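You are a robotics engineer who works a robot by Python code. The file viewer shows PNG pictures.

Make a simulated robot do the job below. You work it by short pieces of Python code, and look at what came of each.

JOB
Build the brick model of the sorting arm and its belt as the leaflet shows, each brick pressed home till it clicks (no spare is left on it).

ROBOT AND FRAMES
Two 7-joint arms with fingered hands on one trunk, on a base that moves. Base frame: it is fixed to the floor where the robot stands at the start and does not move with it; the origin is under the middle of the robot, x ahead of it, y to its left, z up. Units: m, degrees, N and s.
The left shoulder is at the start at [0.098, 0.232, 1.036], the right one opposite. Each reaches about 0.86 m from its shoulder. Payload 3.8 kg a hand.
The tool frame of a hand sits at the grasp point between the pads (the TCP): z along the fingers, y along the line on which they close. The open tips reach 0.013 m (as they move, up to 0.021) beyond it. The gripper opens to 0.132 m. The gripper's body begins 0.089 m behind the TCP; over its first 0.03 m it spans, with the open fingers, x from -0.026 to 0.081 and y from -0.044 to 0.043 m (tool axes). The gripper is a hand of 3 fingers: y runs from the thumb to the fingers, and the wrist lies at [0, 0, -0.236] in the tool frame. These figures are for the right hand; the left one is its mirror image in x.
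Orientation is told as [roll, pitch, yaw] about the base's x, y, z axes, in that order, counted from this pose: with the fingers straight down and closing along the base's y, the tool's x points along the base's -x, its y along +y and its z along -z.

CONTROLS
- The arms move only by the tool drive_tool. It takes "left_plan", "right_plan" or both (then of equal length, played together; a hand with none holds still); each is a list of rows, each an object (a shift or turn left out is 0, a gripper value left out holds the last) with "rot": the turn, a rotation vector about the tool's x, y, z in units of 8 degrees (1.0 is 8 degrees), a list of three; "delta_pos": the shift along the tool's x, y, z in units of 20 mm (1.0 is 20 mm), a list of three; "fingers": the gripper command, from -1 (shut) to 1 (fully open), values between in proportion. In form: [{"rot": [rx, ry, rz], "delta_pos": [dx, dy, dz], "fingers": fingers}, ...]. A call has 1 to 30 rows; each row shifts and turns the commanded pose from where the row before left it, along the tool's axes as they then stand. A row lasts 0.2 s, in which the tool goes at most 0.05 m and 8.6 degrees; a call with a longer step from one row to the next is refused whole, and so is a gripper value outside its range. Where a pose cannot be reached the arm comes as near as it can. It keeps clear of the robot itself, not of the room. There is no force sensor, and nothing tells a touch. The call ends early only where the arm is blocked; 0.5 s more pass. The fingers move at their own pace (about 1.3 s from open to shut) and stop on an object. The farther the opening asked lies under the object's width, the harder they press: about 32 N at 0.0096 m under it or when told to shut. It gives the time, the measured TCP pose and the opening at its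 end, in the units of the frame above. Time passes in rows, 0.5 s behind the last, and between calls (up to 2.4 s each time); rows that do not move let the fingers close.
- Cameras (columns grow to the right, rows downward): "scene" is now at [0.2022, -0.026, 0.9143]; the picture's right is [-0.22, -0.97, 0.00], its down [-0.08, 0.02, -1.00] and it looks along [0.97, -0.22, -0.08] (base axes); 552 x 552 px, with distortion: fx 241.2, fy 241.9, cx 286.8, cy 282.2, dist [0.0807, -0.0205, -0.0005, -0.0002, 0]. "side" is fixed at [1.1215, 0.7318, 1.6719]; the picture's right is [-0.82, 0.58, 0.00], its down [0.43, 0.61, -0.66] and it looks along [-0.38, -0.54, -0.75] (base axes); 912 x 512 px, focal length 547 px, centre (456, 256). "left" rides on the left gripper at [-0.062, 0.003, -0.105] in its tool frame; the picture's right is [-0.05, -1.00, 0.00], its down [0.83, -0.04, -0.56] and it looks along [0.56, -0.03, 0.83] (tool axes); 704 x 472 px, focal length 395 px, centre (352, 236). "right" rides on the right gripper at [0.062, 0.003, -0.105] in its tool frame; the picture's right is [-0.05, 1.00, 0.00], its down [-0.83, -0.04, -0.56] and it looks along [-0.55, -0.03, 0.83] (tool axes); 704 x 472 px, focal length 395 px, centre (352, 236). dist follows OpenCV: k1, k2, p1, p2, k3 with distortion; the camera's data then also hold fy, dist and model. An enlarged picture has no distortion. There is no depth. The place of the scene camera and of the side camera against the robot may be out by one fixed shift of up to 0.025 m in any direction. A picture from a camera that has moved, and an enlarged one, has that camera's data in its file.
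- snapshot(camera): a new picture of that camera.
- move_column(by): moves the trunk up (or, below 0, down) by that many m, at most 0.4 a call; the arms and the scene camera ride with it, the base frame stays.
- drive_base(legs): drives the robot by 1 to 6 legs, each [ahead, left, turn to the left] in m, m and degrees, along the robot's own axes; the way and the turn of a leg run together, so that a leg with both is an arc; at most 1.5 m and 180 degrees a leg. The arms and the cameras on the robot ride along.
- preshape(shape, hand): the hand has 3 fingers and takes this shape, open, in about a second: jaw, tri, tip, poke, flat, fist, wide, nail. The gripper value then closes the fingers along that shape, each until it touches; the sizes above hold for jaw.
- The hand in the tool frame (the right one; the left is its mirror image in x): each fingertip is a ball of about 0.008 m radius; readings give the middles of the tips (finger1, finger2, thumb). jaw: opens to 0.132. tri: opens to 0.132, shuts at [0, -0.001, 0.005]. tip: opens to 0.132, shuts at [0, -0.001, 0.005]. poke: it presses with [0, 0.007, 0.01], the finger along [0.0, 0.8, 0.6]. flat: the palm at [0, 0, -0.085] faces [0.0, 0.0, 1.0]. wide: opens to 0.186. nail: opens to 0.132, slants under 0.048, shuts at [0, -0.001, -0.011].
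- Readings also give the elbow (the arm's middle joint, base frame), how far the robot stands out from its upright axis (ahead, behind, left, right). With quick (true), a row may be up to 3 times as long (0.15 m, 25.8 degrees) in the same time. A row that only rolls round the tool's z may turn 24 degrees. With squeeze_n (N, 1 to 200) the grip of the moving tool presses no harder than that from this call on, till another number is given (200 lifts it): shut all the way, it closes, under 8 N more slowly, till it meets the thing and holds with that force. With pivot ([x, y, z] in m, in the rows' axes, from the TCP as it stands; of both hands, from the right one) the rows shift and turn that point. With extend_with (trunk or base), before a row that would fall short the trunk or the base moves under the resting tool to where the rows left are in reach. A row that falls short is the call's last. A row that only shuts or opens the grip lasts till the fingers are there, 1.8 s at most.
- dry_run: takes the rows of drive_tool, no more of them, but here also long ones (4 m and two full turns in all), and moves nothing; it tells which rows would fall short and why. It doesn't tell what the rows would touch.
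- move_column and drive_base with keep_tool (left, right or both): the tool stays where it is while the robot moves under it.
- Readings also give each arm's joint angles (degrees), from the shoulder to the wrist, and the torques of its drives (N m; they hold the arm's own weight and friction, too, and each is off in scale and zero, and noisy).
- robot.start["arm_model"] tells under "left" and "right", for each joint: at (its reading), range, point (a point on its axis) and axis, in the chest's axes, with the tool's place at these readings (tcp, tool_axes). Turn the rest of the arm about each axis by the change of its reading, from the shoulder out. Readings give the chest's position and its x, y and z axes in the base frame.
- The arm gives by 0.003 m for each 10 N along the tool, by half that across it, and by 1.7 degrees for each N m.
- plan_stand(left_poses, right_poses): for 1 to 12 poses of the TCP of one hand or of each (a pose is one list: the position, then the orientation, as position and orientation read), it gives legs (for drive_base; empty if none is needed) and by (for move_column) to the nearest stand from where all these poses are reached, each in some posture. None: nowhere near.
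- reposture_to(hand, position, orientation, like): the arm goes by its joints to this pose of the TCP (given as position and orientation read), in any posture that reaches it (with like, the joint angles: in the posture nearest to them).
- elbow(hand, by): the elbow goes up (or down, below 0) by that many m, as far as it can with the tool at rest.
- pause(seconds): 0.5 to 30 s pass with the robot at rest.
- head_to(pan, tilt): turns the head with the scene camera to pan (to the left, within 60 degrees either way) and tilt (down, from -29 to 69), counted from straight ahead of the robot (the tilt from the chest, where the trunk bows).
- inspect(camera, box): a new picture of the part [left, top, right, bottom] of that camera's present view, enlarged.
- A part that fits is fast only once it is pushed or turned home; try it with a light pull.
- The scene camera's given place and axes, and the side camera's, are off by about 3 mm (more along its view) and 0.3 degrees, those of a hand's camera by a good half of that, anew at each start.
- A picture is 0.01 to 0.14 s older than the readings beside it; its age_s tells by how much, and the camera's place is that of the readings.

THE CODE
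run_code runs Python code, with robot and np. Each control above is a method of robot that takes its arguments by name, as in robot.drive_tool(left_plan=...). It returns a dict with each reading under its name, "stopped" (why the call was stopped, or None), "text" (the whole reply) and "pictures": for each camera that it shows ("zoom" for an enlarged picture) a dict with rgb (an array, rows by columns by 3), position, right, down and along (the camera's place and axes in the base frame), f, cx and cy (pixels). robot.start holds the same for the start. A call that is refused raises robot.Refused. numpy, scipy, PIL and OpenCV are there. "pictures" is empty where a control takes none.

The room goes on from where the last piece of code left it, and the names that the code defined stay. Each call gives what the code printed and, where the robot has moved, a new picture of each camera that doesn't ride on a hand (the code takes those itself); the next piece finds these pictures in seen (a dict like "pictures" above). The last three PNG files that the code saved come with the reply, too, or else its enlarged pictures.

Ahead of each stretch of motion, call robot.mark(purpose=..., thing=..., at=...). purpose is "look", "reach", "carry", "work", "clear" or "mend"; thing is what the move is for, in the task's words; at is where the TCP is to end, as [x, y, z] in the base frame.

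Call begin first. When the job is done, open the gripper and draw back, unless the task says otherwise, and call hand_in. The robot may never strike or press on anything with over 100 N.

Request:
begin()

```text
The code runs in /workdir/runs/start0.
clock: 0.0
left_position: [0.4189, 0.1301, 1.0702]
left_orientation: [0.1, -0.1, 0.0]
left_width: 0.1319
left_shape: jaw
left_fingertips: [[-0.0124, 0.074, 0.0052], [0.0122, 0.0739, 0.0053], [0.0002, -0.0751, 0.0035]]
left_joint angles: [136.7, 63.9, -56.5, 103.2, -59.4, 115.2, -9.3]
left_joint torques: [13.48, 2.84, 4.06, -2.48, -0.05, 0.01, 0.09]
left_elbow: [0.3532, 0.3858, 1.1686]
right_position: [0.3962, -0.1891, 1.0005]
right_orientation: [0.1, -0.1, 0.1]
right_width: 0.1319
right_shape: jaw
right_fingertips: [[0.0133, 0.0733, 0.0053], [-0.0118, 0.0743, 0.0052], [-0.0002, -0.0749, 0.0044]]
right_joint angles: [116.5, 73.2, -41.5, 119.2, 117.6, -115.2, -8.2]
right_joint torques: [11.34, 3.16, 4.94, -1.5, -0.02, 0.03, 0.18]
right_elbow: [0.3357, -0.4487, 1.0969]
trunk travel left (down, up): [-0.325, 0.157]
robot x, y, heading: [0.0016, 0.001, -0.0]
stands out: [0.507, 0.283, 0.457, 0.52]
chest position: [0.0499, -0.0005, 1.0258]
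chest axes: [[0.8578, 0.0, -0.514], [0.0, 1.0, 0.0], [0.514, 0.0, 0.8578]]
head pan, tilt: [-12.9, 4.6]
at 0 s; pictures: scene, side
```

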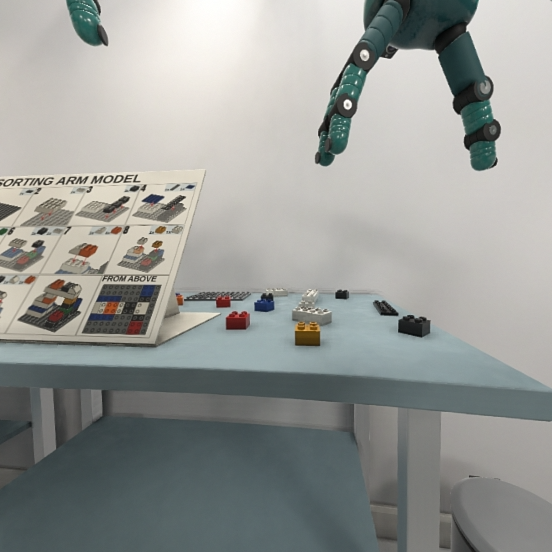

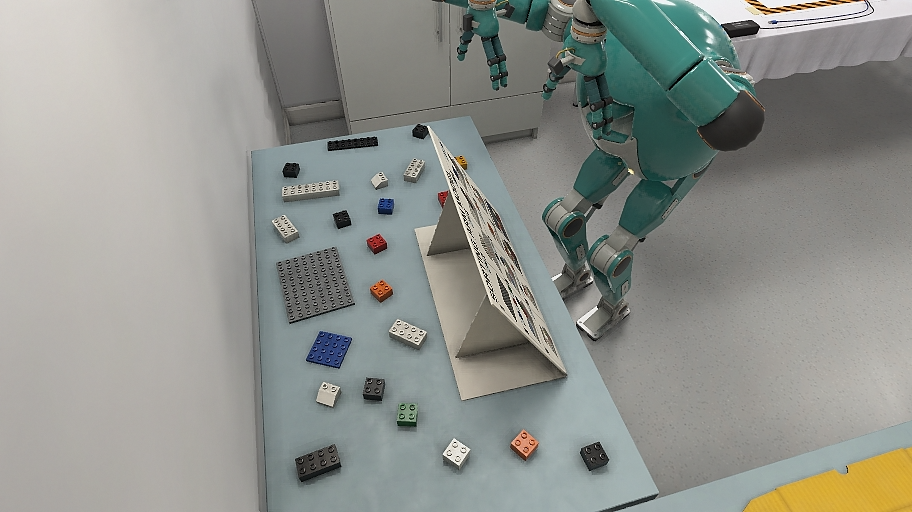

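```python
import json, cv2
from PIL import Image
print(robot.start.keys())
for k,v in robot.start.items():
    if k not in ('pictures','text'): print(k, v)
for k,v in robot.start['pictures'].items():
    print(k, {a:(b if a!='rgb' else b.shape) for a,b in v.items()})
print([m for m in dir(robot) if not m.startswith('_')])
r=robot.inspect(camera='scene',box=[0,160,220,360])
print({a:(b if a!='rgb' else b.shape) for a,b in r['pictures']['zoom'].items()})
```

```text
dict_keys(['stopped', 'text', 'clock', 'left_position', 'left_orientation', 'left_width', 'left_shape', 'left_fingertips', 'left_joint angles', 'left_joint torques', 'left_elbow', 'right_position', 'right_orientation', 'right_width', 'right_shape', 'right_fingertips', 'right_joint angles', 'right_joint torques', 'right_elbow', 'trunk travel left (down, up)', 'robot x, y, heading', 'stands out', 'chest position', 'chest axes', 'head pan, tilt', 'pictures', 'arm_model'])
stopped None
clock 0.0
left_position [0.4189, 0.1301, 1.0702]
left_orientation [0.1, -0.1, 0.0]
left_width 0.1319
left_shape jaw
left_fingertips [[-0.0124, 0.074, 0.0052], [0.0122, 0.0739, 0.0053], [0.0002, -0.0751, 0.0035]]
left_joint angles [136.7, 63.9, -56.5, 103.2, -59.4, 115.2, -9.3]
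left_joint torques [13.48, 2.84, 4.06, -2.48, -0.05, 0.01, 0.09]
left_elbow [0.3532, 0.3858, 1.1686]
right_position [0.3962, -0.1891, 1.0005]
right_orientation [0.1, -0.1, 0.1]
right_width 0.1319
right_shape jaw
right_fingertips [[0.0133, 0.0733, 0.0053], [-0.0118, 0.0743, 0.0052], [-0.0002, -0.0749, 0.0044]]
right_joint angles [116.5, 73.2, -41.5, 119.2, 117.6, -115.2, -8.2]
right_joint torques [11.34, 3.16, 4.94, -1.5, -0.02, 0.03, 0.18]
right_elbow [0.3357, -0.4487, 1.0969]
trunk travel left (down, up) [-0.325, 0.157]
robot x, y, heading [0.0016, 0.001, -0.0]
stands out [0.507, 0.283, 0.457, 0.52]
chest position [0.0499, -0.0005, 1.0258]
chest axes [[0.8578, 0.0, -0.514], [0.0, 1.0, 0.0], [0.514, 0.0, 0.8578]]
head pan, tilt [-12.9, 4.6]
arm_model {'left': {'at': [136.73, 63.93, -56.52, 103.25, -59.38, 115.16, -9.32], 'range': [[-66.0, 170.0], [-23.0, 147.0], [-147.0, 147.0], [2.0, 144.0], [-164.0, 164.0], [-115.0, 115.0], [-172.0, 172.0]], 'point': [[0.02, 0.1739, 0.0], [0.034, 0.2325, 0.0337], [0.0794, 0.2855, 0.1006], [0.1858, 0.3859, 0.2749], [0.1906, 0.3113, 0.3409], [0.1717, 0.1306, 0.43], [0.2, 0.1306, 0.3828]], 'axis': [[0.0, -0.9553, -0.2955], [-0.7282, -0.2026, 0.6548], [-0.4697, -0.5483, -0.692], [0.8827, -0.2787, -0.3784], [0.0935, 0.8932, -0.4399], [0.8459, 0.1618, 0.5082], [-0.515, 0.0, 0.8572]], 'slides': [False, False, False, False, False, False, False], 'tcp': [0.2934, 0.1305, 0.2274], 'tool_axes': [[-0.8572, 0.0002, -0.515], [0.0002, 1.0, 0.0], [0.515, 0.0, -0.8572]]}, 'right': {'at': [116.55, 73.18, -41.5, 119.22, 117.57, -115.16, -8.2], 'range': [[-66.0, 170.0], [-23.0, 147.0], [-147.0, 147.0], [2.0, 144.0], [-164.0, 164.0], [-115.0, 115.0], [-172.0, 172.0]], 'point': [[0.02, -0.1739, 0.0], [0.0383, -0.2342, 0.0282], [0.0866, -0.3036, 0.075], [0.2042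, -0.4472, 0.2068], [0.2091, -0.3715, 0.2714], [0.1874, -0.1902, 0.3588], [0.2156, -0.1902, 0.3116]], 'axis': [[0.0, -0.9553, 0.2955], [0.447, -0.2644, -0.8546], [0.5003, -0.7181, 0.4838], [-0.8516, -0.307, 0.425], [-0.1075, 0.8956, 0.4316], [0.849, -0.1432, 0.5086], [0.5139, 0.0003, -0.8578]], 'slides': [False, False, False, False, False, False, False], 'tcp': [0.3088, -0.1901, 0.156], 'tool_axes': [[-0.8578, 0.0006, -0.5139], [0.0004, 1.0, 0.0006], [0.5139, 0.0003, -0.8578]]}}
scene {'position': array([ 0.2022, -0.026 ,  0.9143]), 'right': array([-0.2231, -0.9748,  0.    ]), 'down': array([-0.0777,  0.0178, -0.9968]), 'along': array([ 0.9717, -0.2224, -0.0797]), 'f': 241.2, 'cx': 286.8, 'cy': 282.2, 'fy': 241.9, 'dist': array([ 0.0807, -0.0205, -0.0005, -0.0002,  0.    ]), 'model': 'radial', 'age_s': 0.028, 'rgb': (552, 552, 3)}
right {'position': array([ 0.3341, -0.1859,  1.1051]), 'right': array([0.0514, 0.9987, 0.0018]), 'down': array([ 0.8304, -0.0437,  0.5555]), 'along': array([ 0.5548, -0.027 , -0.8315]), 'f': 394.7, 'cx': 352.0, 'cy': 236.0, 'age_s': 0.04, 'rgb': (472, 704, 3)}
left {'position': array([0.4814, 0.1352, 1.1742]), 'right': array([ 5.150e-02, -9.987e-01,  3.000e-04]), 'down': array([-0.8307, -0.0426,  0.555 ]), 'along': array([-0.5543, -0.0288, -0.8318]), 'f': 394.7, 'cx': 352.0, 'cy': 236.0, 'age_s': 0.051, 'rgb': (472, 704, 3)}
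side {'position': array([1.1215, 0.7318, 1.6719]), 'right': array([-0.8152,  0.5791,  0.    ]), 'down': array([ 0.4335,  0.6103, -0.6631]), 'along': array([-0.384 , -0.5405, -0.7486]), 'f': 546.8, 'cx': 456.0, 'cy': 256.0, 'age_s': 0.023, 'rgb': (512, 912, 3)}
['Refused', 'start']
{'position': array([ 0.2022, -0.026 ,  0.9143]), 'right': array([-0.2231, -0.9748,  0.    ]), 'down': array([-0.0777,  0.0178, -0.9968]), 'along': array([ 0.9717, -0.2224, -0.0797]), 'f': 655.9, 'cx': 729.2, 'cy': 333.5, 'age_s': 0.028, 'rgb': (552, 552, 3)}
at 0 s; pictures: 002_zoom.png
```

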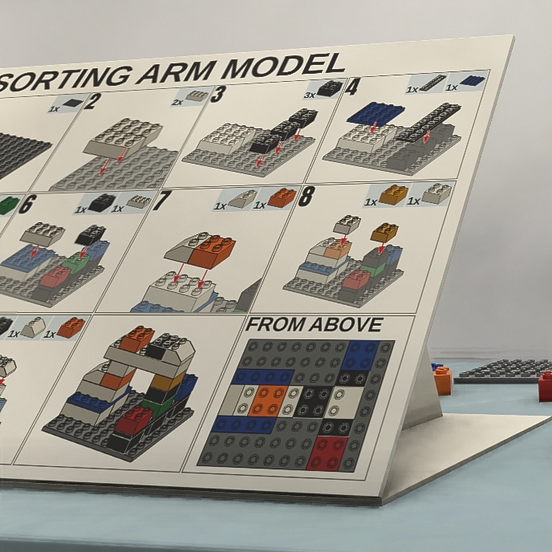

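```python
Image.fromarray(robot.start['pictures']['left']['rgb']).save('l0.png')
Image.fromarray(robot.start['pictures']['right']['rgb']).save('r0.png')
robot.mark(purpose='look',thing='leaflet',at=[0.3962,-0.1891,1.0005])
r=robot.head_to(pan=20,tilt=4)
print(r['text'])
```

```text
clock: 1.4
left_position: [0.4189, 0.13, 1.0702]
left_orientation: [0.1, -0.1, 0.0]
left_width: 0.1319
left_shape: jaw
left_fingertips: [[-0.0124, 0.074, 0.0052], [0.0122, 0.0739, 0.0053], [0.0002, -0.0751, 0.0035]]
left_joint angles: [136.7, 63.9, -56.5, 103.2, -59.4, 115.2, -9.3]
left_joint torques: [13.44, 2.85, 3.9, -2.38, -0.1, 0.01, 0.11]
left_elbow: [0.3532, 0.3858, 1.1686]
right_position: [0.3962, -0.1891, 1.0005]
right_orientation: [0.1, -0.1, 0.1]
right_width: 0.1319
right_shape: jaw
right_fingertips: [[0.0133, 0.0733, 0.0053], [-0.0118, 0.0743, 0.0052], [-0.0002, -0.0749, 0.0044]]
right_joint angles: [116.5, 73.2, -41.5, 119.2, 117.6, -115.2, -8.2]
right_joint torques: [11.46, 3.1, 4.98, -1.45, -0.04, 0.02, 0.18]
right_elbow: [0.3357, -0.4487, 1.0969]
trunk travel left (down, up): [-0.325, 0.157]
robot x, y, heading: [0.0016, 0.001, -0.0]
stands out: [0.507, 0.283, 0.457, 0.52]
chest position: [0.0499, -0.0005, 1.0258]
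chest axes: [[0.8578, 0.0, -0.5141], [0.0, 1.0, 0.0], [0.5141, 0.0, 0.8578]]
head pan, tilt: [20.1, 4.0]
at 1 s; pictures: scene, side, l0.png, r0.png
```

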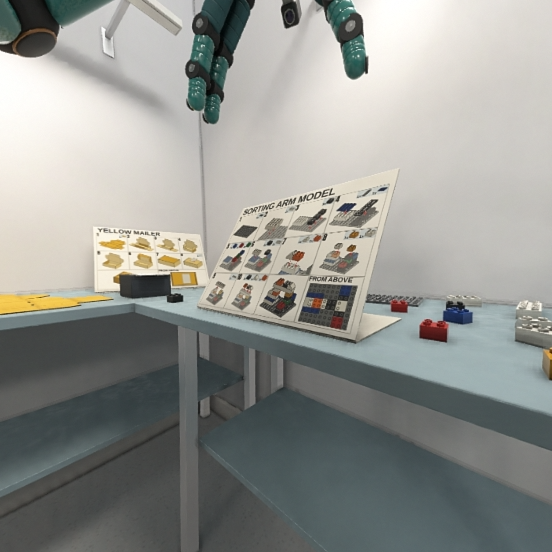

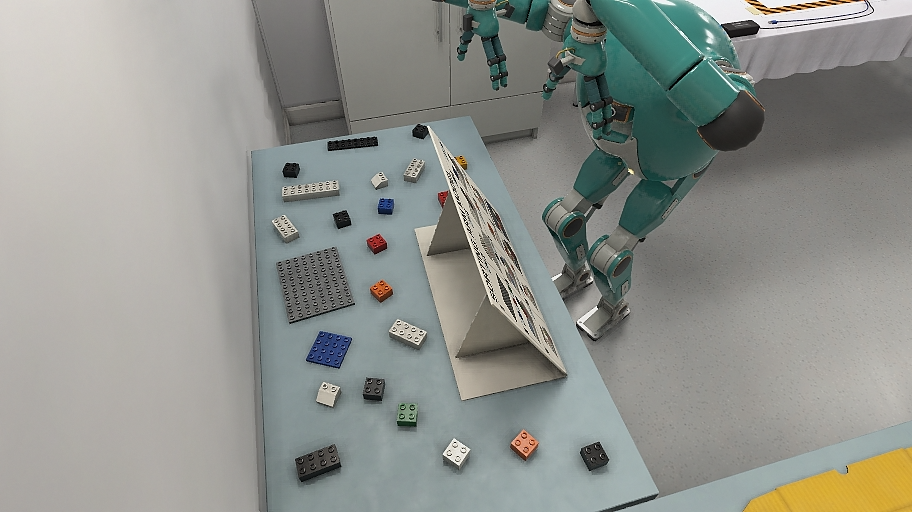

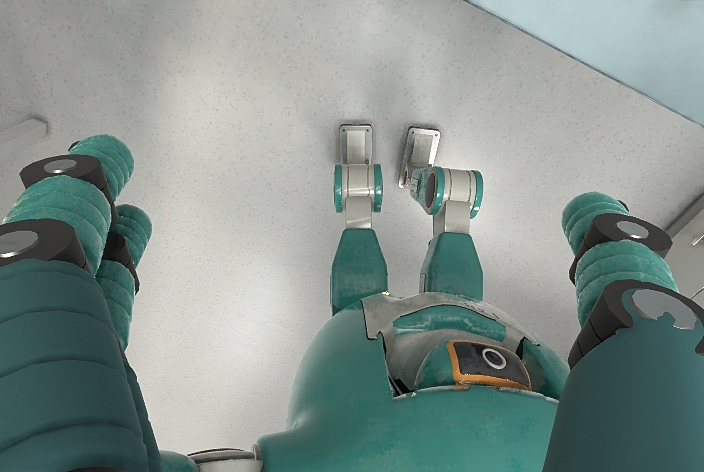

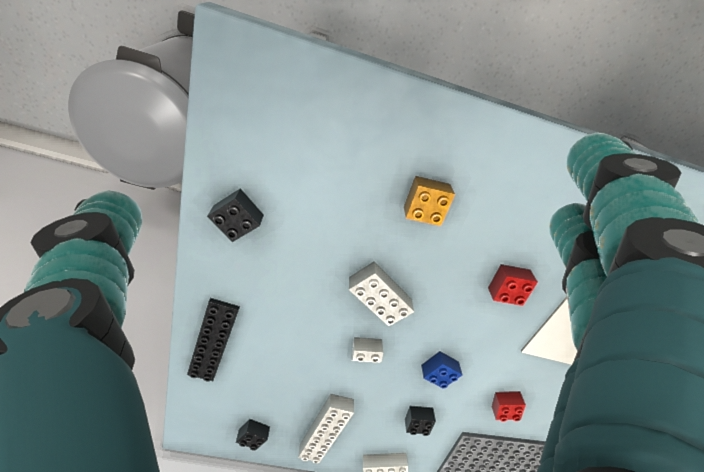

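```python
def zoom(cam,box):
    return robot.inspect(camera=cam,box=box)['pictures']['zoom']
Z={}
Z['a']=zoom('scene',[200,190,310,300])
Z['b']=zoom('scene',[290,170,400,280])
Z['c']=zoom('scene',[250,240,370,360])
for k,v in Z.items(): print(v['rgb'].shape, v['f'])
```

```text
(552, 552, 3) 1220.7
(552, 552, 3) 1229.6
(552, 552, 3) 1116.9
at 1 s; pictures: 005_zoom.png, 006_zoom.png, 007_zoom.png
```

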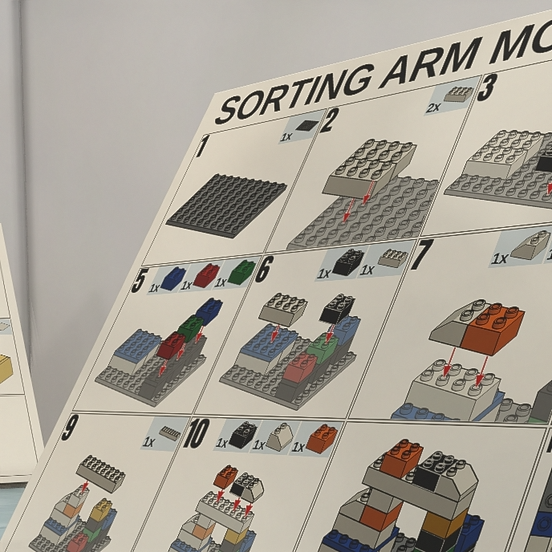

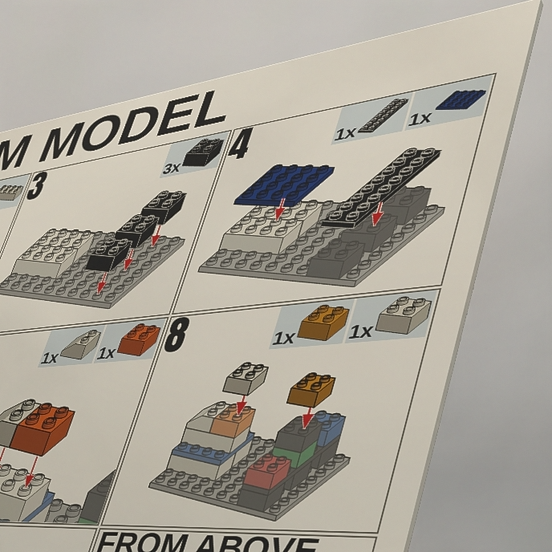

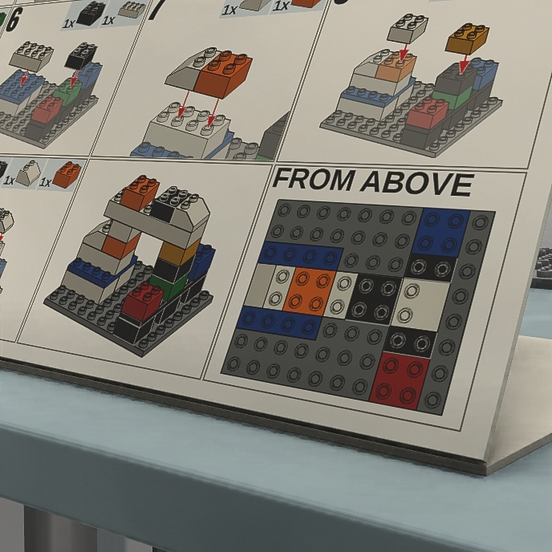

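```python
def K(p):
    return np.array([[p['f'],0,p['cx']],[0,p.get('fy',p['f']),p['cy']],[0,0,1.]])
def RM(p): return np.array([p['right'],p['down'],p['along']],float)
def ray(p,u,v):
    if 'dist' in p and p['dist'] is not None:
        xy=cv2.undistortPoints(np.array([[[u,v]]],float),K(p),np.array(p['dist'],float))[0,0]
    else:
        xy=np.array([(u-p['cx'])/p['f'],(v-p['cy'])/p.get('fy',p['f'])])
    d=RM(p).T@np.array([xy[0],xy[1],1.]); return d/np.linalg.norm(d)
def proj(p,X):
    X=np.atleast_2d(np.array(X,float))
    Xc=(X-np.array(p['position']))@RM(p).T
    if 'dist' in p and p['dist'] is not None:
        return cv2.projectPoints(Xc,np.zeros(3),np.zeros(3),K(p),np.array(p['dist'],float))[0][:,0]
    return np.c_[p['f']*Xc[:,0]/Xc[:,2]+p['cx'],p.get('fy',p['f'])*Xc[:,1]/Xc[:,2]+p['cy']]
def onz(p,u,v,z):
    d=ray(p,u,v); o=np.array(p['position']); return o+d*(z-o[2])/d[2]
def tri(obs):
    A=np.zeros((3,3));b=np.zeros(3)
    for p,u,v in obs:
        d=ray(p,u,v);M=np.eye(3)-np.outer(d,d);A+=M;b+=M@np.array(p['position'])
    X=np.linalg.solve(A,b)
    res=[np.linalg.norm(np.cross(ray(p,u,v),X-np.array(p['position']))) for p,u,v in obs]
    return X,res
tiles=[]
for x in (190,250,315):
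    for y in (165,215,262):
        tiles.append(zoom('scene',[x,y,x+92,y+92]))
sc=seen['scene']; sd=seen['side']
# leaflet corners in the scene picture
cs=[(243,208.5),(400,168.5),(357,341),(196,306)]
dirs=[RM(sc)@ray(sc,*c) for c in cs]
n=np.float32([d[:2]/d[2] for d in dirs])
W,H=2400,1600
Hm=cv2.getPerspectiveTransform(np.float32([[0,0],[W,0],[W,H],[0,H]]),n)
acc=np.zeros((H,W,3));wt=np.zeros((H,W))
for t in tiles:
    M=K(t)@RM(t)@RM(sc).T@Hm
    im=cv2.warpPerspective(t['rgb'],M,(W,H),flags=cv2.INTER_CUBIC|cv2.WARP_INVERSE_MAP)
    yy,xx=np.mgrid[0:552,0:552]
    w0=np.minimum(np.minimum(xx,551-xx),np.minimum(yy,551-yy)).astype(np.float32)**2
    w=cv2.warpPerspective(w0,M,(W,H),flags=cv2.INTER_LINEAR|cv2.WARP_INVERSE_MAP)
    acc+=im*w[...,None];wt+=w
leaf=(acc/np.maximum(wt,1e-6)[...,None]).clip(0,255).astype(np.uint8)
Image.fromarray(leaf).resize((1500,1000),Image.LANCZOS).save('leaf.png')
Image.fromarray(leaf[100:1150,:1250]).save('leafA.png')
Image.fromarray(leaf[100:1150,1150:]).save('leafB.png')
```

```text
at 1 s; pictures: leaf.png, leafA.png, leafB.png
```

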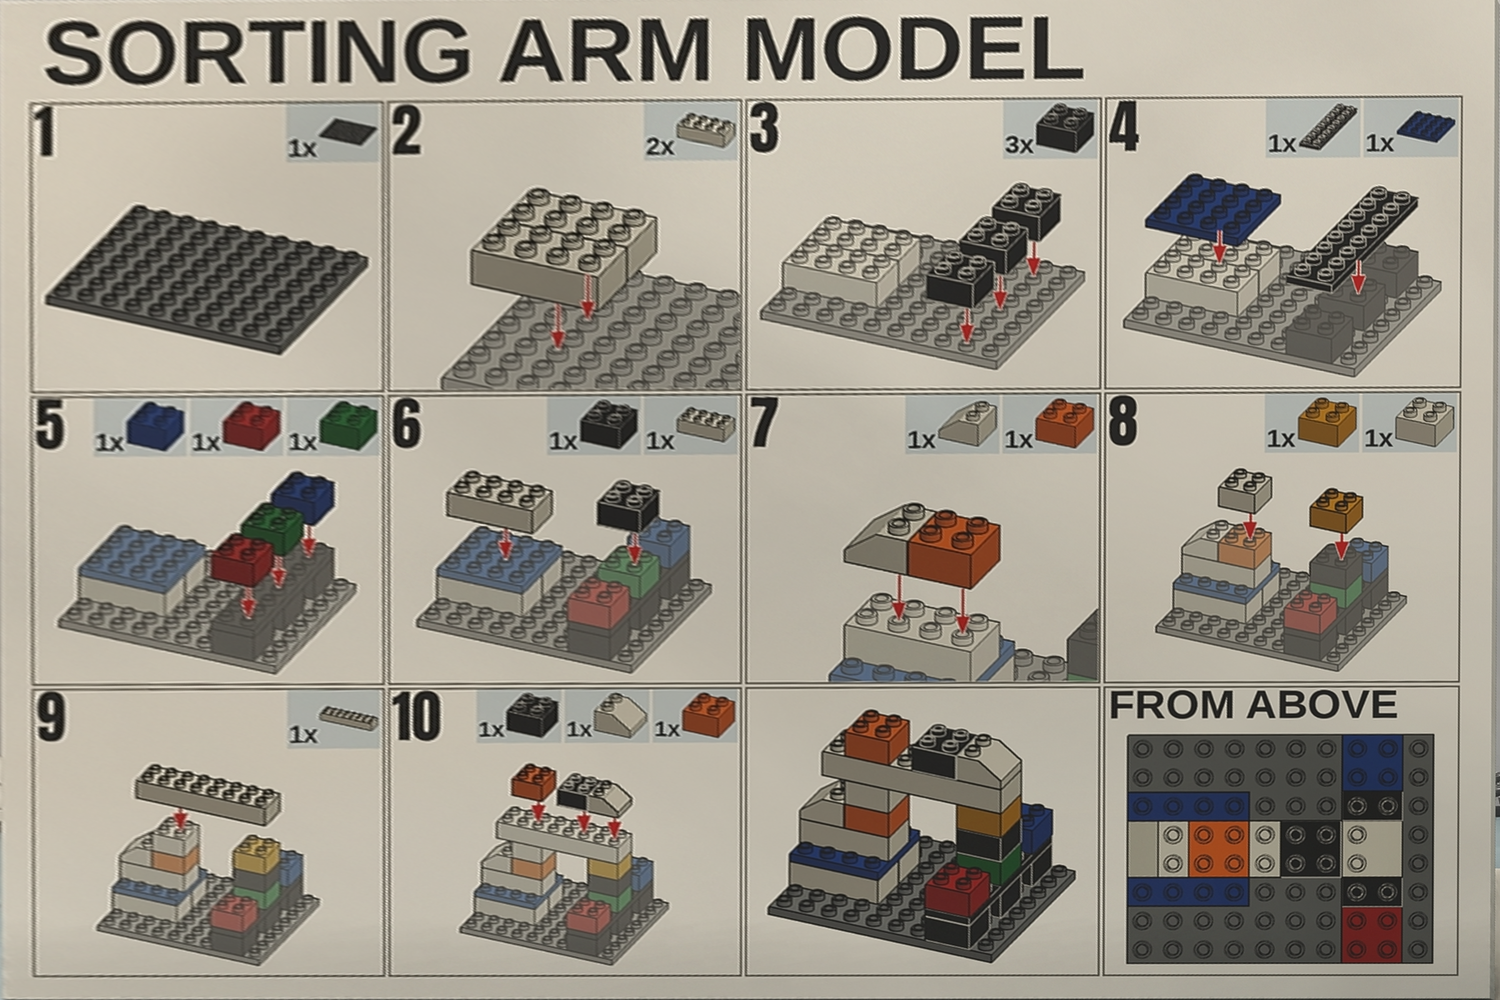

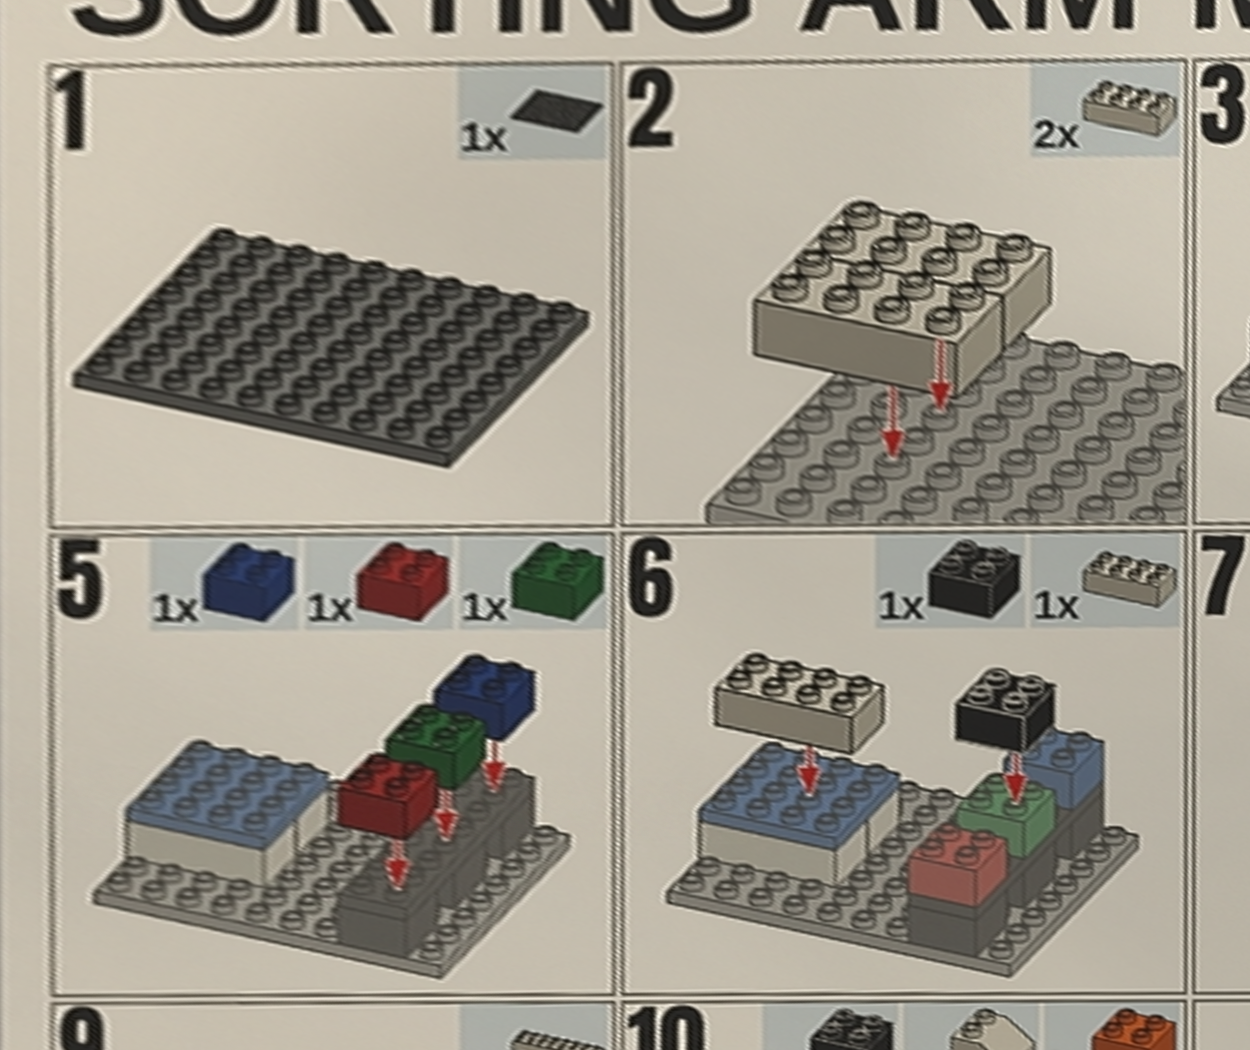

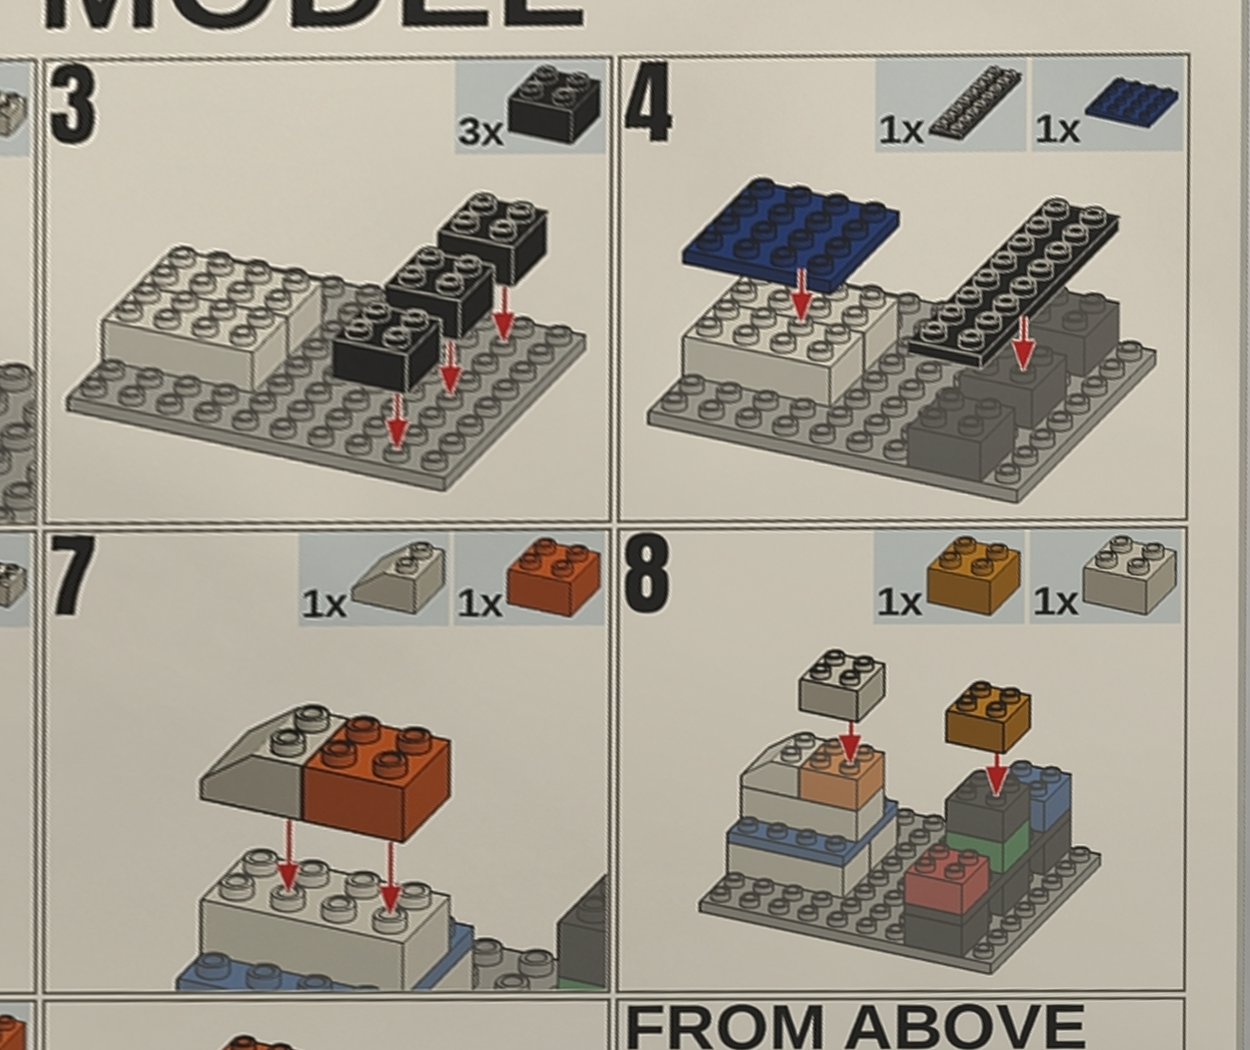

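```python
Image.fromarray(leaf[1080:,:]).resize((2400,520)).save('leafC.png')
S1=zoom('side',[240,110,490,260])
S2=zoom('side',[240,230,490,380])
print(S1['rgb'].shape)
Image.fromarray(S1['rgb']).save('S1.png');Image.fromarray(S2['rgb']).save('S2.png')
```

```text
(512, 912, 3)
at 1 s; pictures: S1.png, S2.png
```

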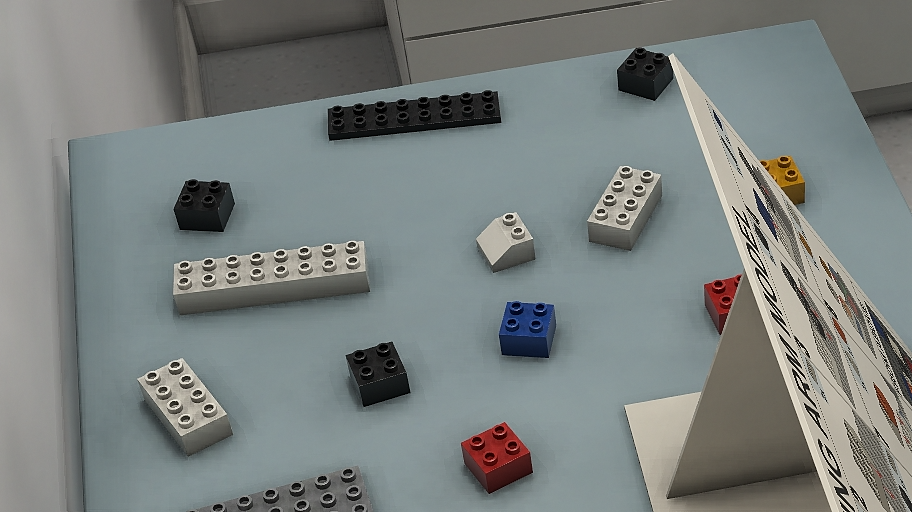

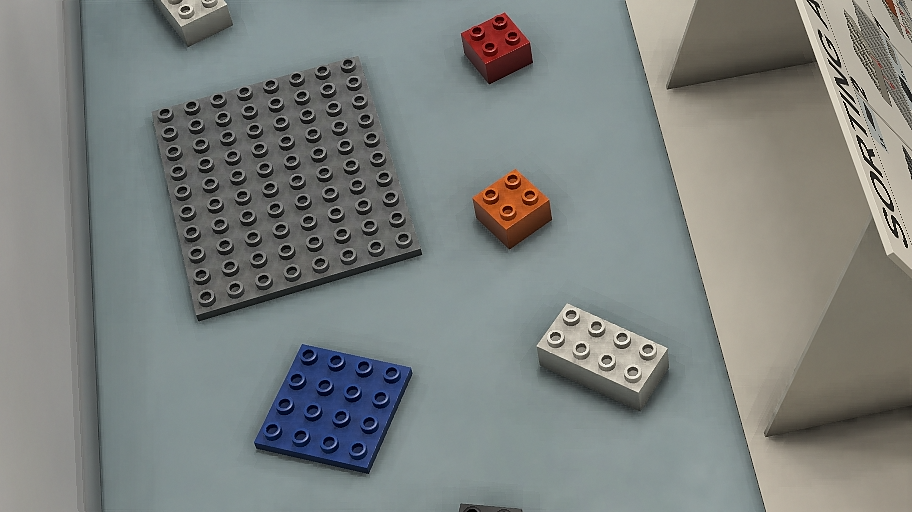

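```python
S3=zoom('side',[280,360,490,490])
S4=zoom('side',[430,380,670,512])
R1=zoom('right',[170,150,570,472])
Image.fromarray(S3['rgb']).save('S3.png');Image.fromarray(S4['rgb']).save('S4.png');Image.fromarray(R1['rgb']).save('R1.png')
```

```text
at 1 s; pictures: S3.png, S4.png, R1.png
```

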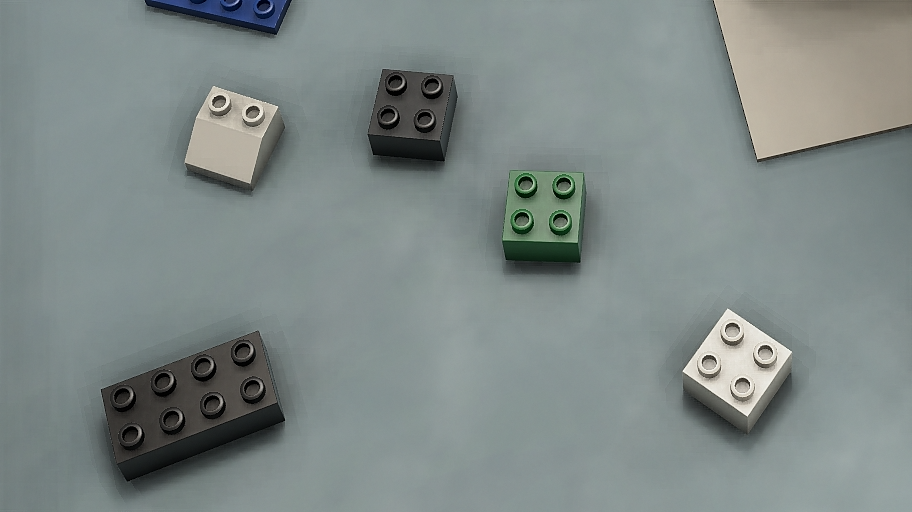

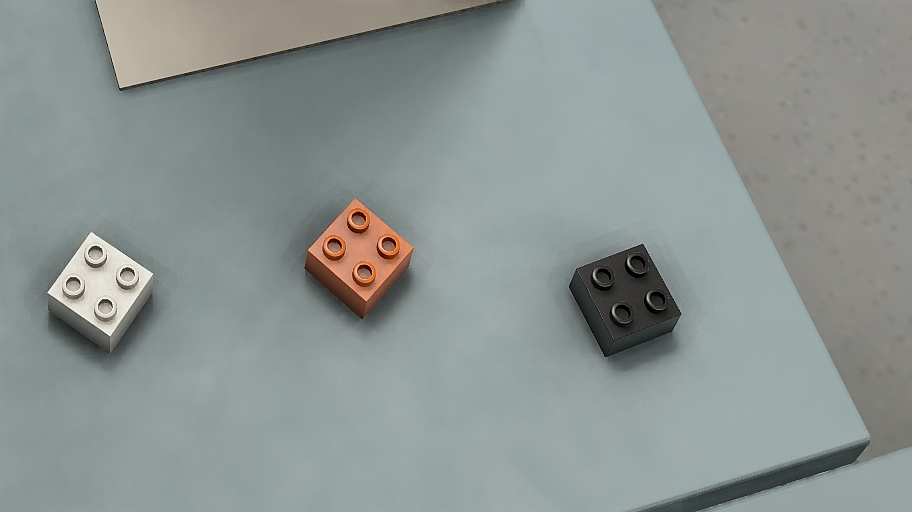

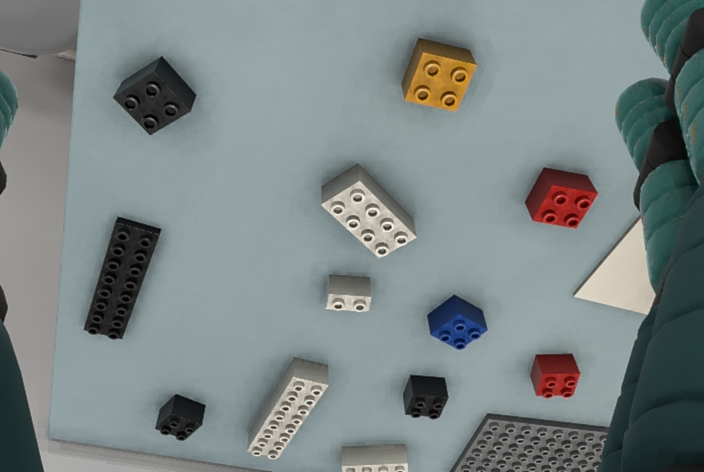

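```python
pairs={'blue':((525.5,315.5),(460.5,333.5)),'red':((496,443),(556.5,386)),'w24':((626,195),(370,223)),'bkfar':((203,193),(178,428)),'bknear':((645,59),(151,106))}
for k,(a,b) in pairs.items():
    X,res=tri([(S1,*a),(R1,*b)]);print(k,X.round(4),np.round(res,4))
for z in (0.84,0.85,0.86,0.87):
    a=onz(S2,163,114,z-0.013);b=onz(S2,348,64,z-0.013);c=onz(S2,207,297,z-0.013)
    print(z,np.linalg.norm(a-b)/7,np.linalg.norm(a-c)/9, a.round(3),b.round(3),c.round(3))
    print('  right cam', np.linalg.norm(onz(R1,432,69,z)-onz(R1,459,76,z)),np.linalg.norm(onz(R1,357,195,z)-onz(R1,402,238,z))/3)
Zs=zoom('scene',[400,270,552,422])
```

```text
blue [ 0.7222 -0.1027  0.8236] [0.0027 0.0027]
red [ 0.7964 -0.0155  0.8226] [0.0012 0.0012]
w24 [ 0.6011 -0.1707  0.8239] [0.0013 0.0013]
bkfar [ 0.8447 -0.3465  0.8228] [0.0019 0.0019]
bknear [ 0.5033 -0.2953  0.826 ] [0.0025 0.0025]
0.84 0.016009153993846434 0.01588986481424042 [ 0.994 -0.071  0.827] [ 0.885 -0.043  0.827] [1.028 0.068 0.827]
  right cam 0.015073449818144166 0.015425163402897806
0.85 0.015819674126479322 0.015701796820226436 [ 0.995 -0.061  0.837] [ 0.888 -0.034  0.837] [1.029 0.076 0.837]
  right cam 0.014504854955143618 0.014843301335644016
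0.86 0.015630194259112228 0.01551372882621248 [ 0.997 -0.052  0.847] [ 0.891 -0.025  0.847] [1.03  0.084 0.847]
  right cam 0.013936260092143054 0.014261439268390222
0.87 0.015440714391745129 0.015325660832198504 [ 0.998 -0.042  0.857] [ 0.894 -0.016  0.857] [1.031 0.092 0.857]
  right cam 0.013367665229142527 0.013679577201136455
at 1 s; pictures: 022_zoom.png
```

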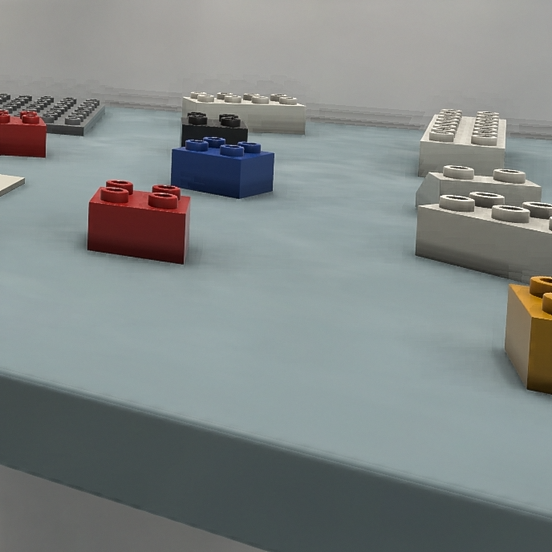

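```python
def ortho(p,z,x0,x1,y0,y1,s):
    # picture: up = +x, left = +y
    xs=np.arange(x1,x0,-s);ys=np.arange(y1,y0,-s)
    X,Y=np.meshgrid(xs,ys,indexing='ij')
    uv=proj(p,np.c_[X.ravel(),Y.ravel(),np.full(X.size,z)]).reshape(X.shape+(2,)).astype(np.float32)
    return cv2.remap(p['rgb'],uv[...,0],uv[...,1],cv2.INTER_LINEAR)
o=ortho(sd,0.81,0.0,1.3,-0.6,0.9,0.00125).copy()
for x in np.arange(0,1.31,0.1):
    v=int((1.3-x)/0.00125);cv2.line(o,(0,v),(o.shape[1],v),(255,255,0),1);cv2.putText(o,'%.1f'%x,(2,v-2),0,0.5,(255,0,0),1)
for y in np.arange(-0.6,0.91,0.1):
    u=int((0.9-y)/0.00125);cv2.line(o,(u,0),(u,o.shape[0]),(255,255,0),1);cv2.putText(o,'%.1f'%y,(u+2,14),0,0.5,(255,0,0),1)
Image.fromarray(o).save('plan.png')
for nm,uv in dict(backR=(251,151),frontR=(470,116),frontL=(659,494),back2=(267,511)).items(): print(nm,onz(sd,*uv,0.805).round(3))
print('leaf top R',tri([(sd,428,126),(sc,400,168.5)]))
print('leaf top L',tri([(sd,491,304),(sc,243,208.5)]))
print('leaf bot L',tri([(sd,566,375),(sc,196,306)]))
print('leaf bot R',onz(sc,357,342,0.803))
```

```text
backR [ 0.896 -0.489  0.805]
frontR [ 0.349 -0.29   0.805]
frontL [0.705 0.682 0.805]
back2 [1.203 0.358 0.805]
leaf top R (array([0.67153326, 0.00911775, 1.07667135]), [np.float64(0.0015301758388957167), np.float64(0.001530175838895862)])
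leaf top L (array([0.82829474, 0.40291626, 1.07879522]), [np.float64(0.0017963579082198975), np.float64(0.0017963579082197626)])
leaf bot L (array([0.68432126, 0.45417144, 0.81480182]), [np.float64(0.002536116611482068), np.float64(0.002536116611482176)])
leaf bot R [0.56393248 0.06359707 0.803     ]
at 1 s; pictures: plan.png
```

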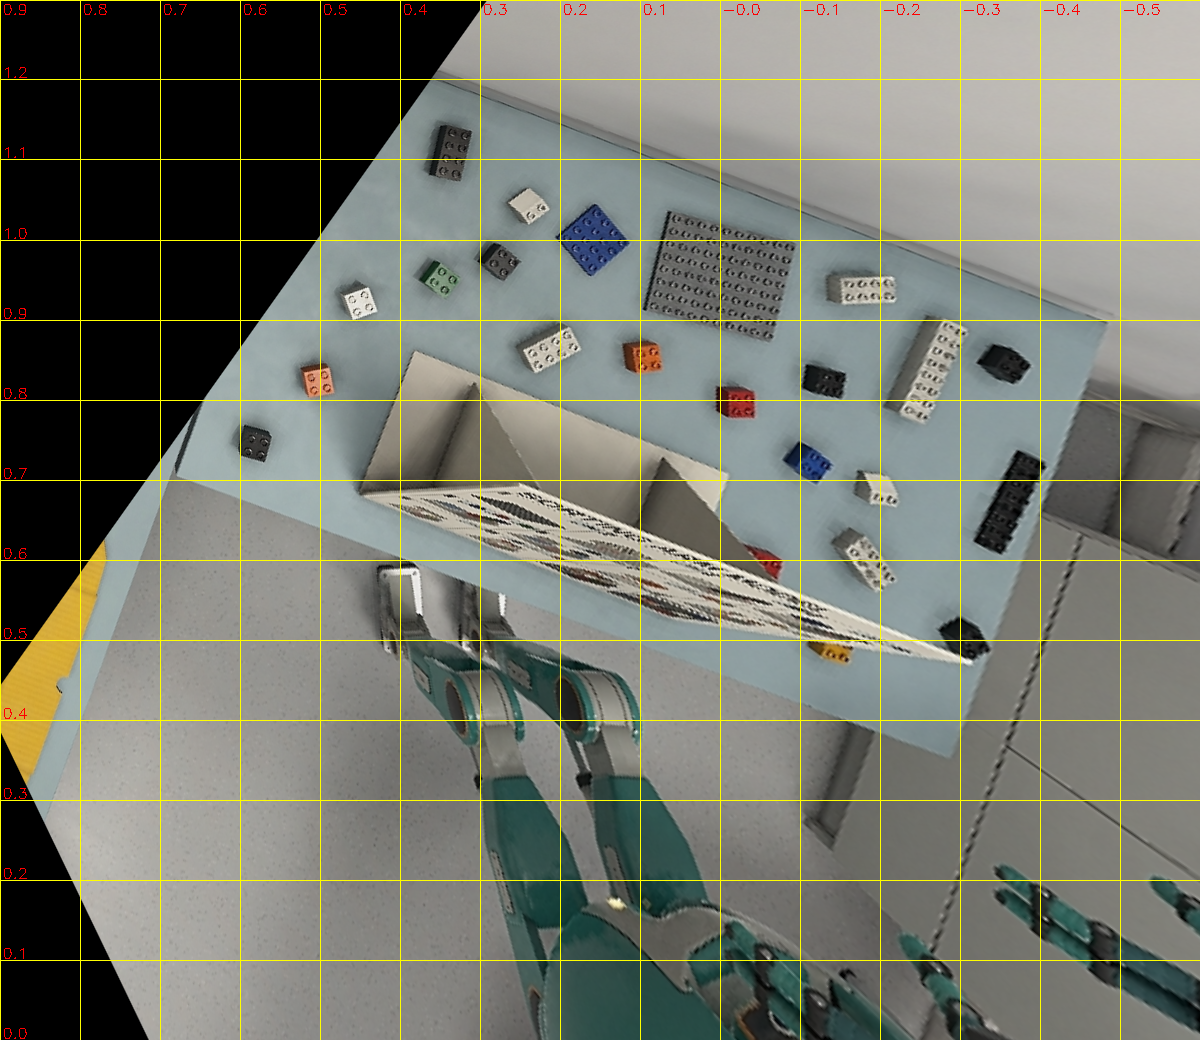

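```python
th=np.radians(-20.0);U=np.array([np.cos(th),np.sin(th),0]);V=np.array([-np.sin(th),np.cos(th),0])
for yaw in (-14,76,-104):
  for hand in ('left','right'):
    r=robot.plan_stand(**{hand+'_poses':[[0.955,0.0,0.83,0,0,yaw],[0.955,0.0,0.97,0,0,yaw]]})
    print(hand,yaw,r['text'])
r=robot.dry_run(right_plan=[{'delta_pos':[-10,0,0]},{'delta_pos':[-10,0,5]},{'delta_pos':[-5,0,0]}])
print(r)
B1=zoom('side',[480,0,800,360])
Image.fromarray(B1['rgb']).save('B1.png')
L0=robot.snapshot(camera='left')['pictures']['left']
Image.fromarray(L0['rgb']).save('L0.png')
```

```text
left -14 legs: [[0.3, 0.0, 0.0], [0.0, 0.0, -30.0]]
by: 0.0
right -14 legs: [[0.3, 0.075, 0.0], [0.0, 0.0, 30.0]]
by: 0.0
left 76 legs: [[0.3, 0.0, 0.0], [0.0, 0.0, -30.0]]
by: 0.0
right 76 legs: [[0.3, 0.075, 0.0], [0.0, 0.0, 30.0]]
by: 0.0
left -104 legs: [[0.3, 0.0, 0.0], [0.0, 0.0, -30.0]]
by: 0.0
right -104 legs: [[0.3, 0.075, 0.0], [0.0, 0.0, 30.0]]
by: 0.0
{'stopped': None, 'text': 'right hand would fall short: row 2, 3 (row 2: the arm is stretched; short by 0.107 m and 0.0 degrees; no clear posture reaches the last pose from here; it does with the base 0.3 m ahead and 0.0 to the left; with extend_with the robot looks for a place from which the rows are in reach)\nright fingertips at the last pose, as now bent (base frame): [[0.884, -0.116, 0.895], [0.908, -0.116, 0.895], [0.896, -0.265, 0.896]]', 'right hand would fall short': 'row 2, 3 (row 2: the arm is stretched; short by 0.107 m and 0.0 degrees; no clear posture reaches the last pose from here; it does with the base 0.3 m ahead and 0.0 to the left; with extend_with the robot looks for a place from which the rows are in reach)', 'right fingertips at the last pose, as now bent (base frame)': [[0.884, -0.116, 0.895], [0.908, -0.116, 0.895],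 [0.896, -0.265, 0.896]], 'pictures': {}}
at 1 s; pictures: scene, side, B1.png, L0.png
```

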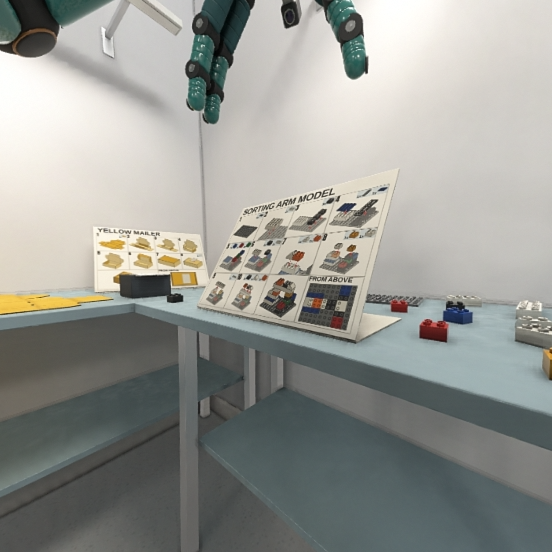

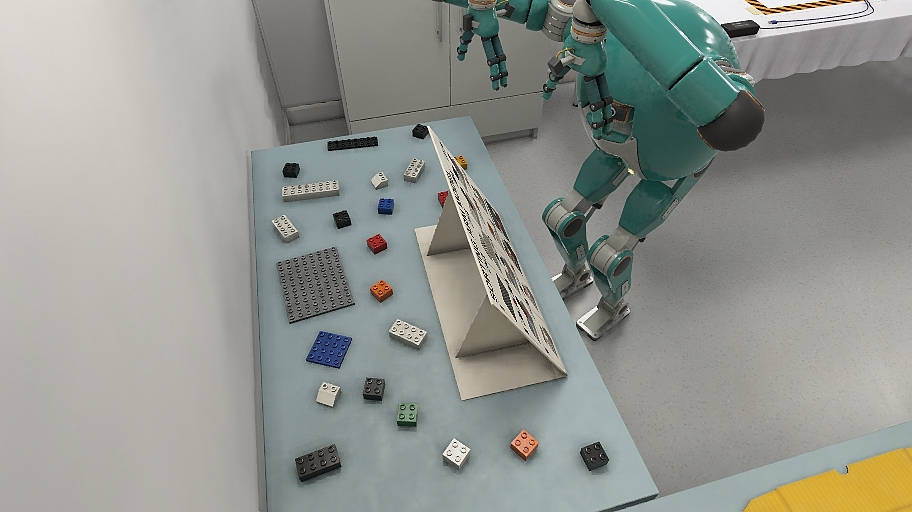

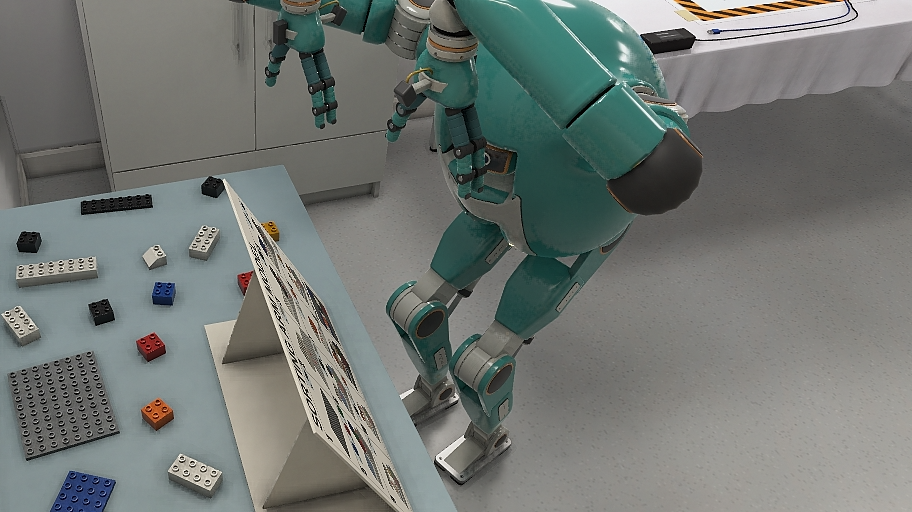

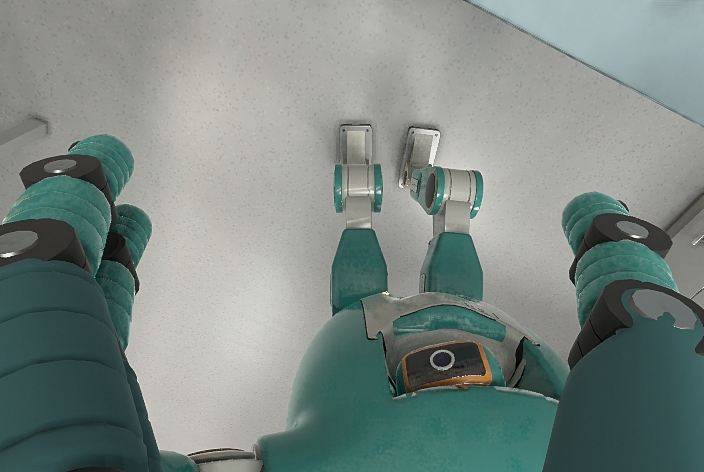

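```python
def uv_(X): return np.round([X@U,X@V,X[2]],3)
print('lknee cap',tri([(B1,492,381),(L0,336,188)]))
print('rknee cap(inner)',tri([(B1,430,324),(L0,433,190)]))
print('toe',onz(L0,356,124,0.02),onz(L0,425,128,0.02))
print('chin L corner',tri([(B1,520,197),(L0,365,335)]))
print('visor top L',tri([(B1,519,150),(L0,395,396)]))
s0=robot.start['pictures']['scene']
# table edge from left camera
for p in [(470,0),(703,127)]: print('edge',uv_(onz(L0,*p,0.803)))
# legs: front right leg seen in s0, front-left leg seen in sc
for nm,p,uv in [('FRleg l',s0,(398,420)),('FRleg r',s0,(441,420)),('FLleg l',sc,(179,340)),('FLleg r',sc,(197,340))]:
    d=ray(p,*uv);o_=p['position']
    print(nm,[uv_(o_+d*((u-o_@U)/(d@U))) for u in (0.44,0.47,0.5)])
for nm,p,uv in [('shelf FL',sc,(199,437)),('shelf front',sc,(305,545)),('shelf BL',sc,(277,389)),('shelf BL',s0,(104,417)),('shelf BR',s0,(353,432)),('edge top',sc,(551,413)),('edge bot',sc,(551,452))]:
    d=ray(p,*uv);o_=p['position']
    print(nm,[uv_(o_+d*((u-o_@U)/(d@U))) for u in (0.427,0.47,0.5,0.95)])
B2=zoom('side',[560,20,760,200]);Image.fromarray(B2['rgb']).save('B2.png')
Lz=zoom('left',[240,230,600,472]);Image.fromarray(Lz['rgb']).save('Lz.png')
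```

```text
lknee cap (array([0.10420008, 0.14620348, 0.41668004]), [np.float64(0.006384493007916868), np.float64(0.006384493007916969)])
rknee cap(inner) (array([ 0.10107219, -0.05759836,  0.41463826]), [np.float64(0.0020077572919817), np.float64(0.0020077572919816235)])
toe [0.1104354  0.10379394 0.02      ] [ 0.10895969 -0.10176251  0.02      ]
chin L corner (array([0.15101893, 0.10440689, 0.87855875]), [np.float64(0.0037963654197277915), np.float64(0.003796365419727867)])
visor top L (array([0.14939154, 0.0770981 , 0.95243722]), [np.float64(0.004788440656987932), np.float64(0.004788440656987978)])
edge [0.426 0.196 0.803]
edge [ 0.424 -0.065  0.803]
FRleg l [array([ 0.44 , -0.033,  0.763]), array([ 0.47 , -0.043,  0.744]), array([ 0.5  , -0.053,  0.725])]
FRleg r [array([ 0.44 , -0.071,  0.767]), array([ 0.47 , -0.085,  0.749]), array([ 0.5 , -0.1 ,  0.73])]
FLleg l [array([0.44 , 0.658, 0.742]), array([0.47 , 0.72 , 0.723]), array([0.5  , 0.781, 0.703])]
FLleg r [array([0.44 , 0.58 , 0.757]), array([0.47 , 0.633, 0.739]), array([0.5  , 0.686, 0.722])]
shelf FL [array([0.427, 0.551, 0.569]), array([0.47 , 0.627, 0.51 ]), array([0.5  , 0.679, 0.47 ]), array([ 0.95 ,  1.467, -0.143])]
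shelf front [array([0.427, 0.288, 0.547]), array([0.47 , 0.319, 0.485]), array([0.5  , 0.34 , 0.442]), array([ 0.95 ,  0.663, -0.208])]
shelf BL [array([0.427, 0.338, 0.736]), array([0.47 , 0.377, 0.706]), array([0.5  , 0.405, 0.685]), array([0.95 , 0.816, 0.367])]
shelf BL [array([0.427, 0.266, 0.753]), array([0.47 , 0.308, 0.722]), array([0.5  , 0.337, 0.701]), array([0.95 , 0.774, 0.382])]
shelf BR [array([0.427, 0.01 , 0.755]), array([0.47 , 0.004, 0.725]), array([ 0.5  , -0.001,  0.705]), array([ 0.95 , -0.069,  0.391])]
edge top [array([0.427, 0.075, 0.811]), array([0.47 , 0.07 , 0.793]), array([0.5  , 0.067, 0.781]), array([0.95 , 0.013, 0.595])]
edge bot [array([0.427, 0.074, 0.783]), array([0.47 , 0.069, 0.76 ]), array([0.5  , 0.065, 0.745]), array([0.95 , 0.011, 0.51 ])]
at 1 s; pictures: B2.png, Lz.png
```

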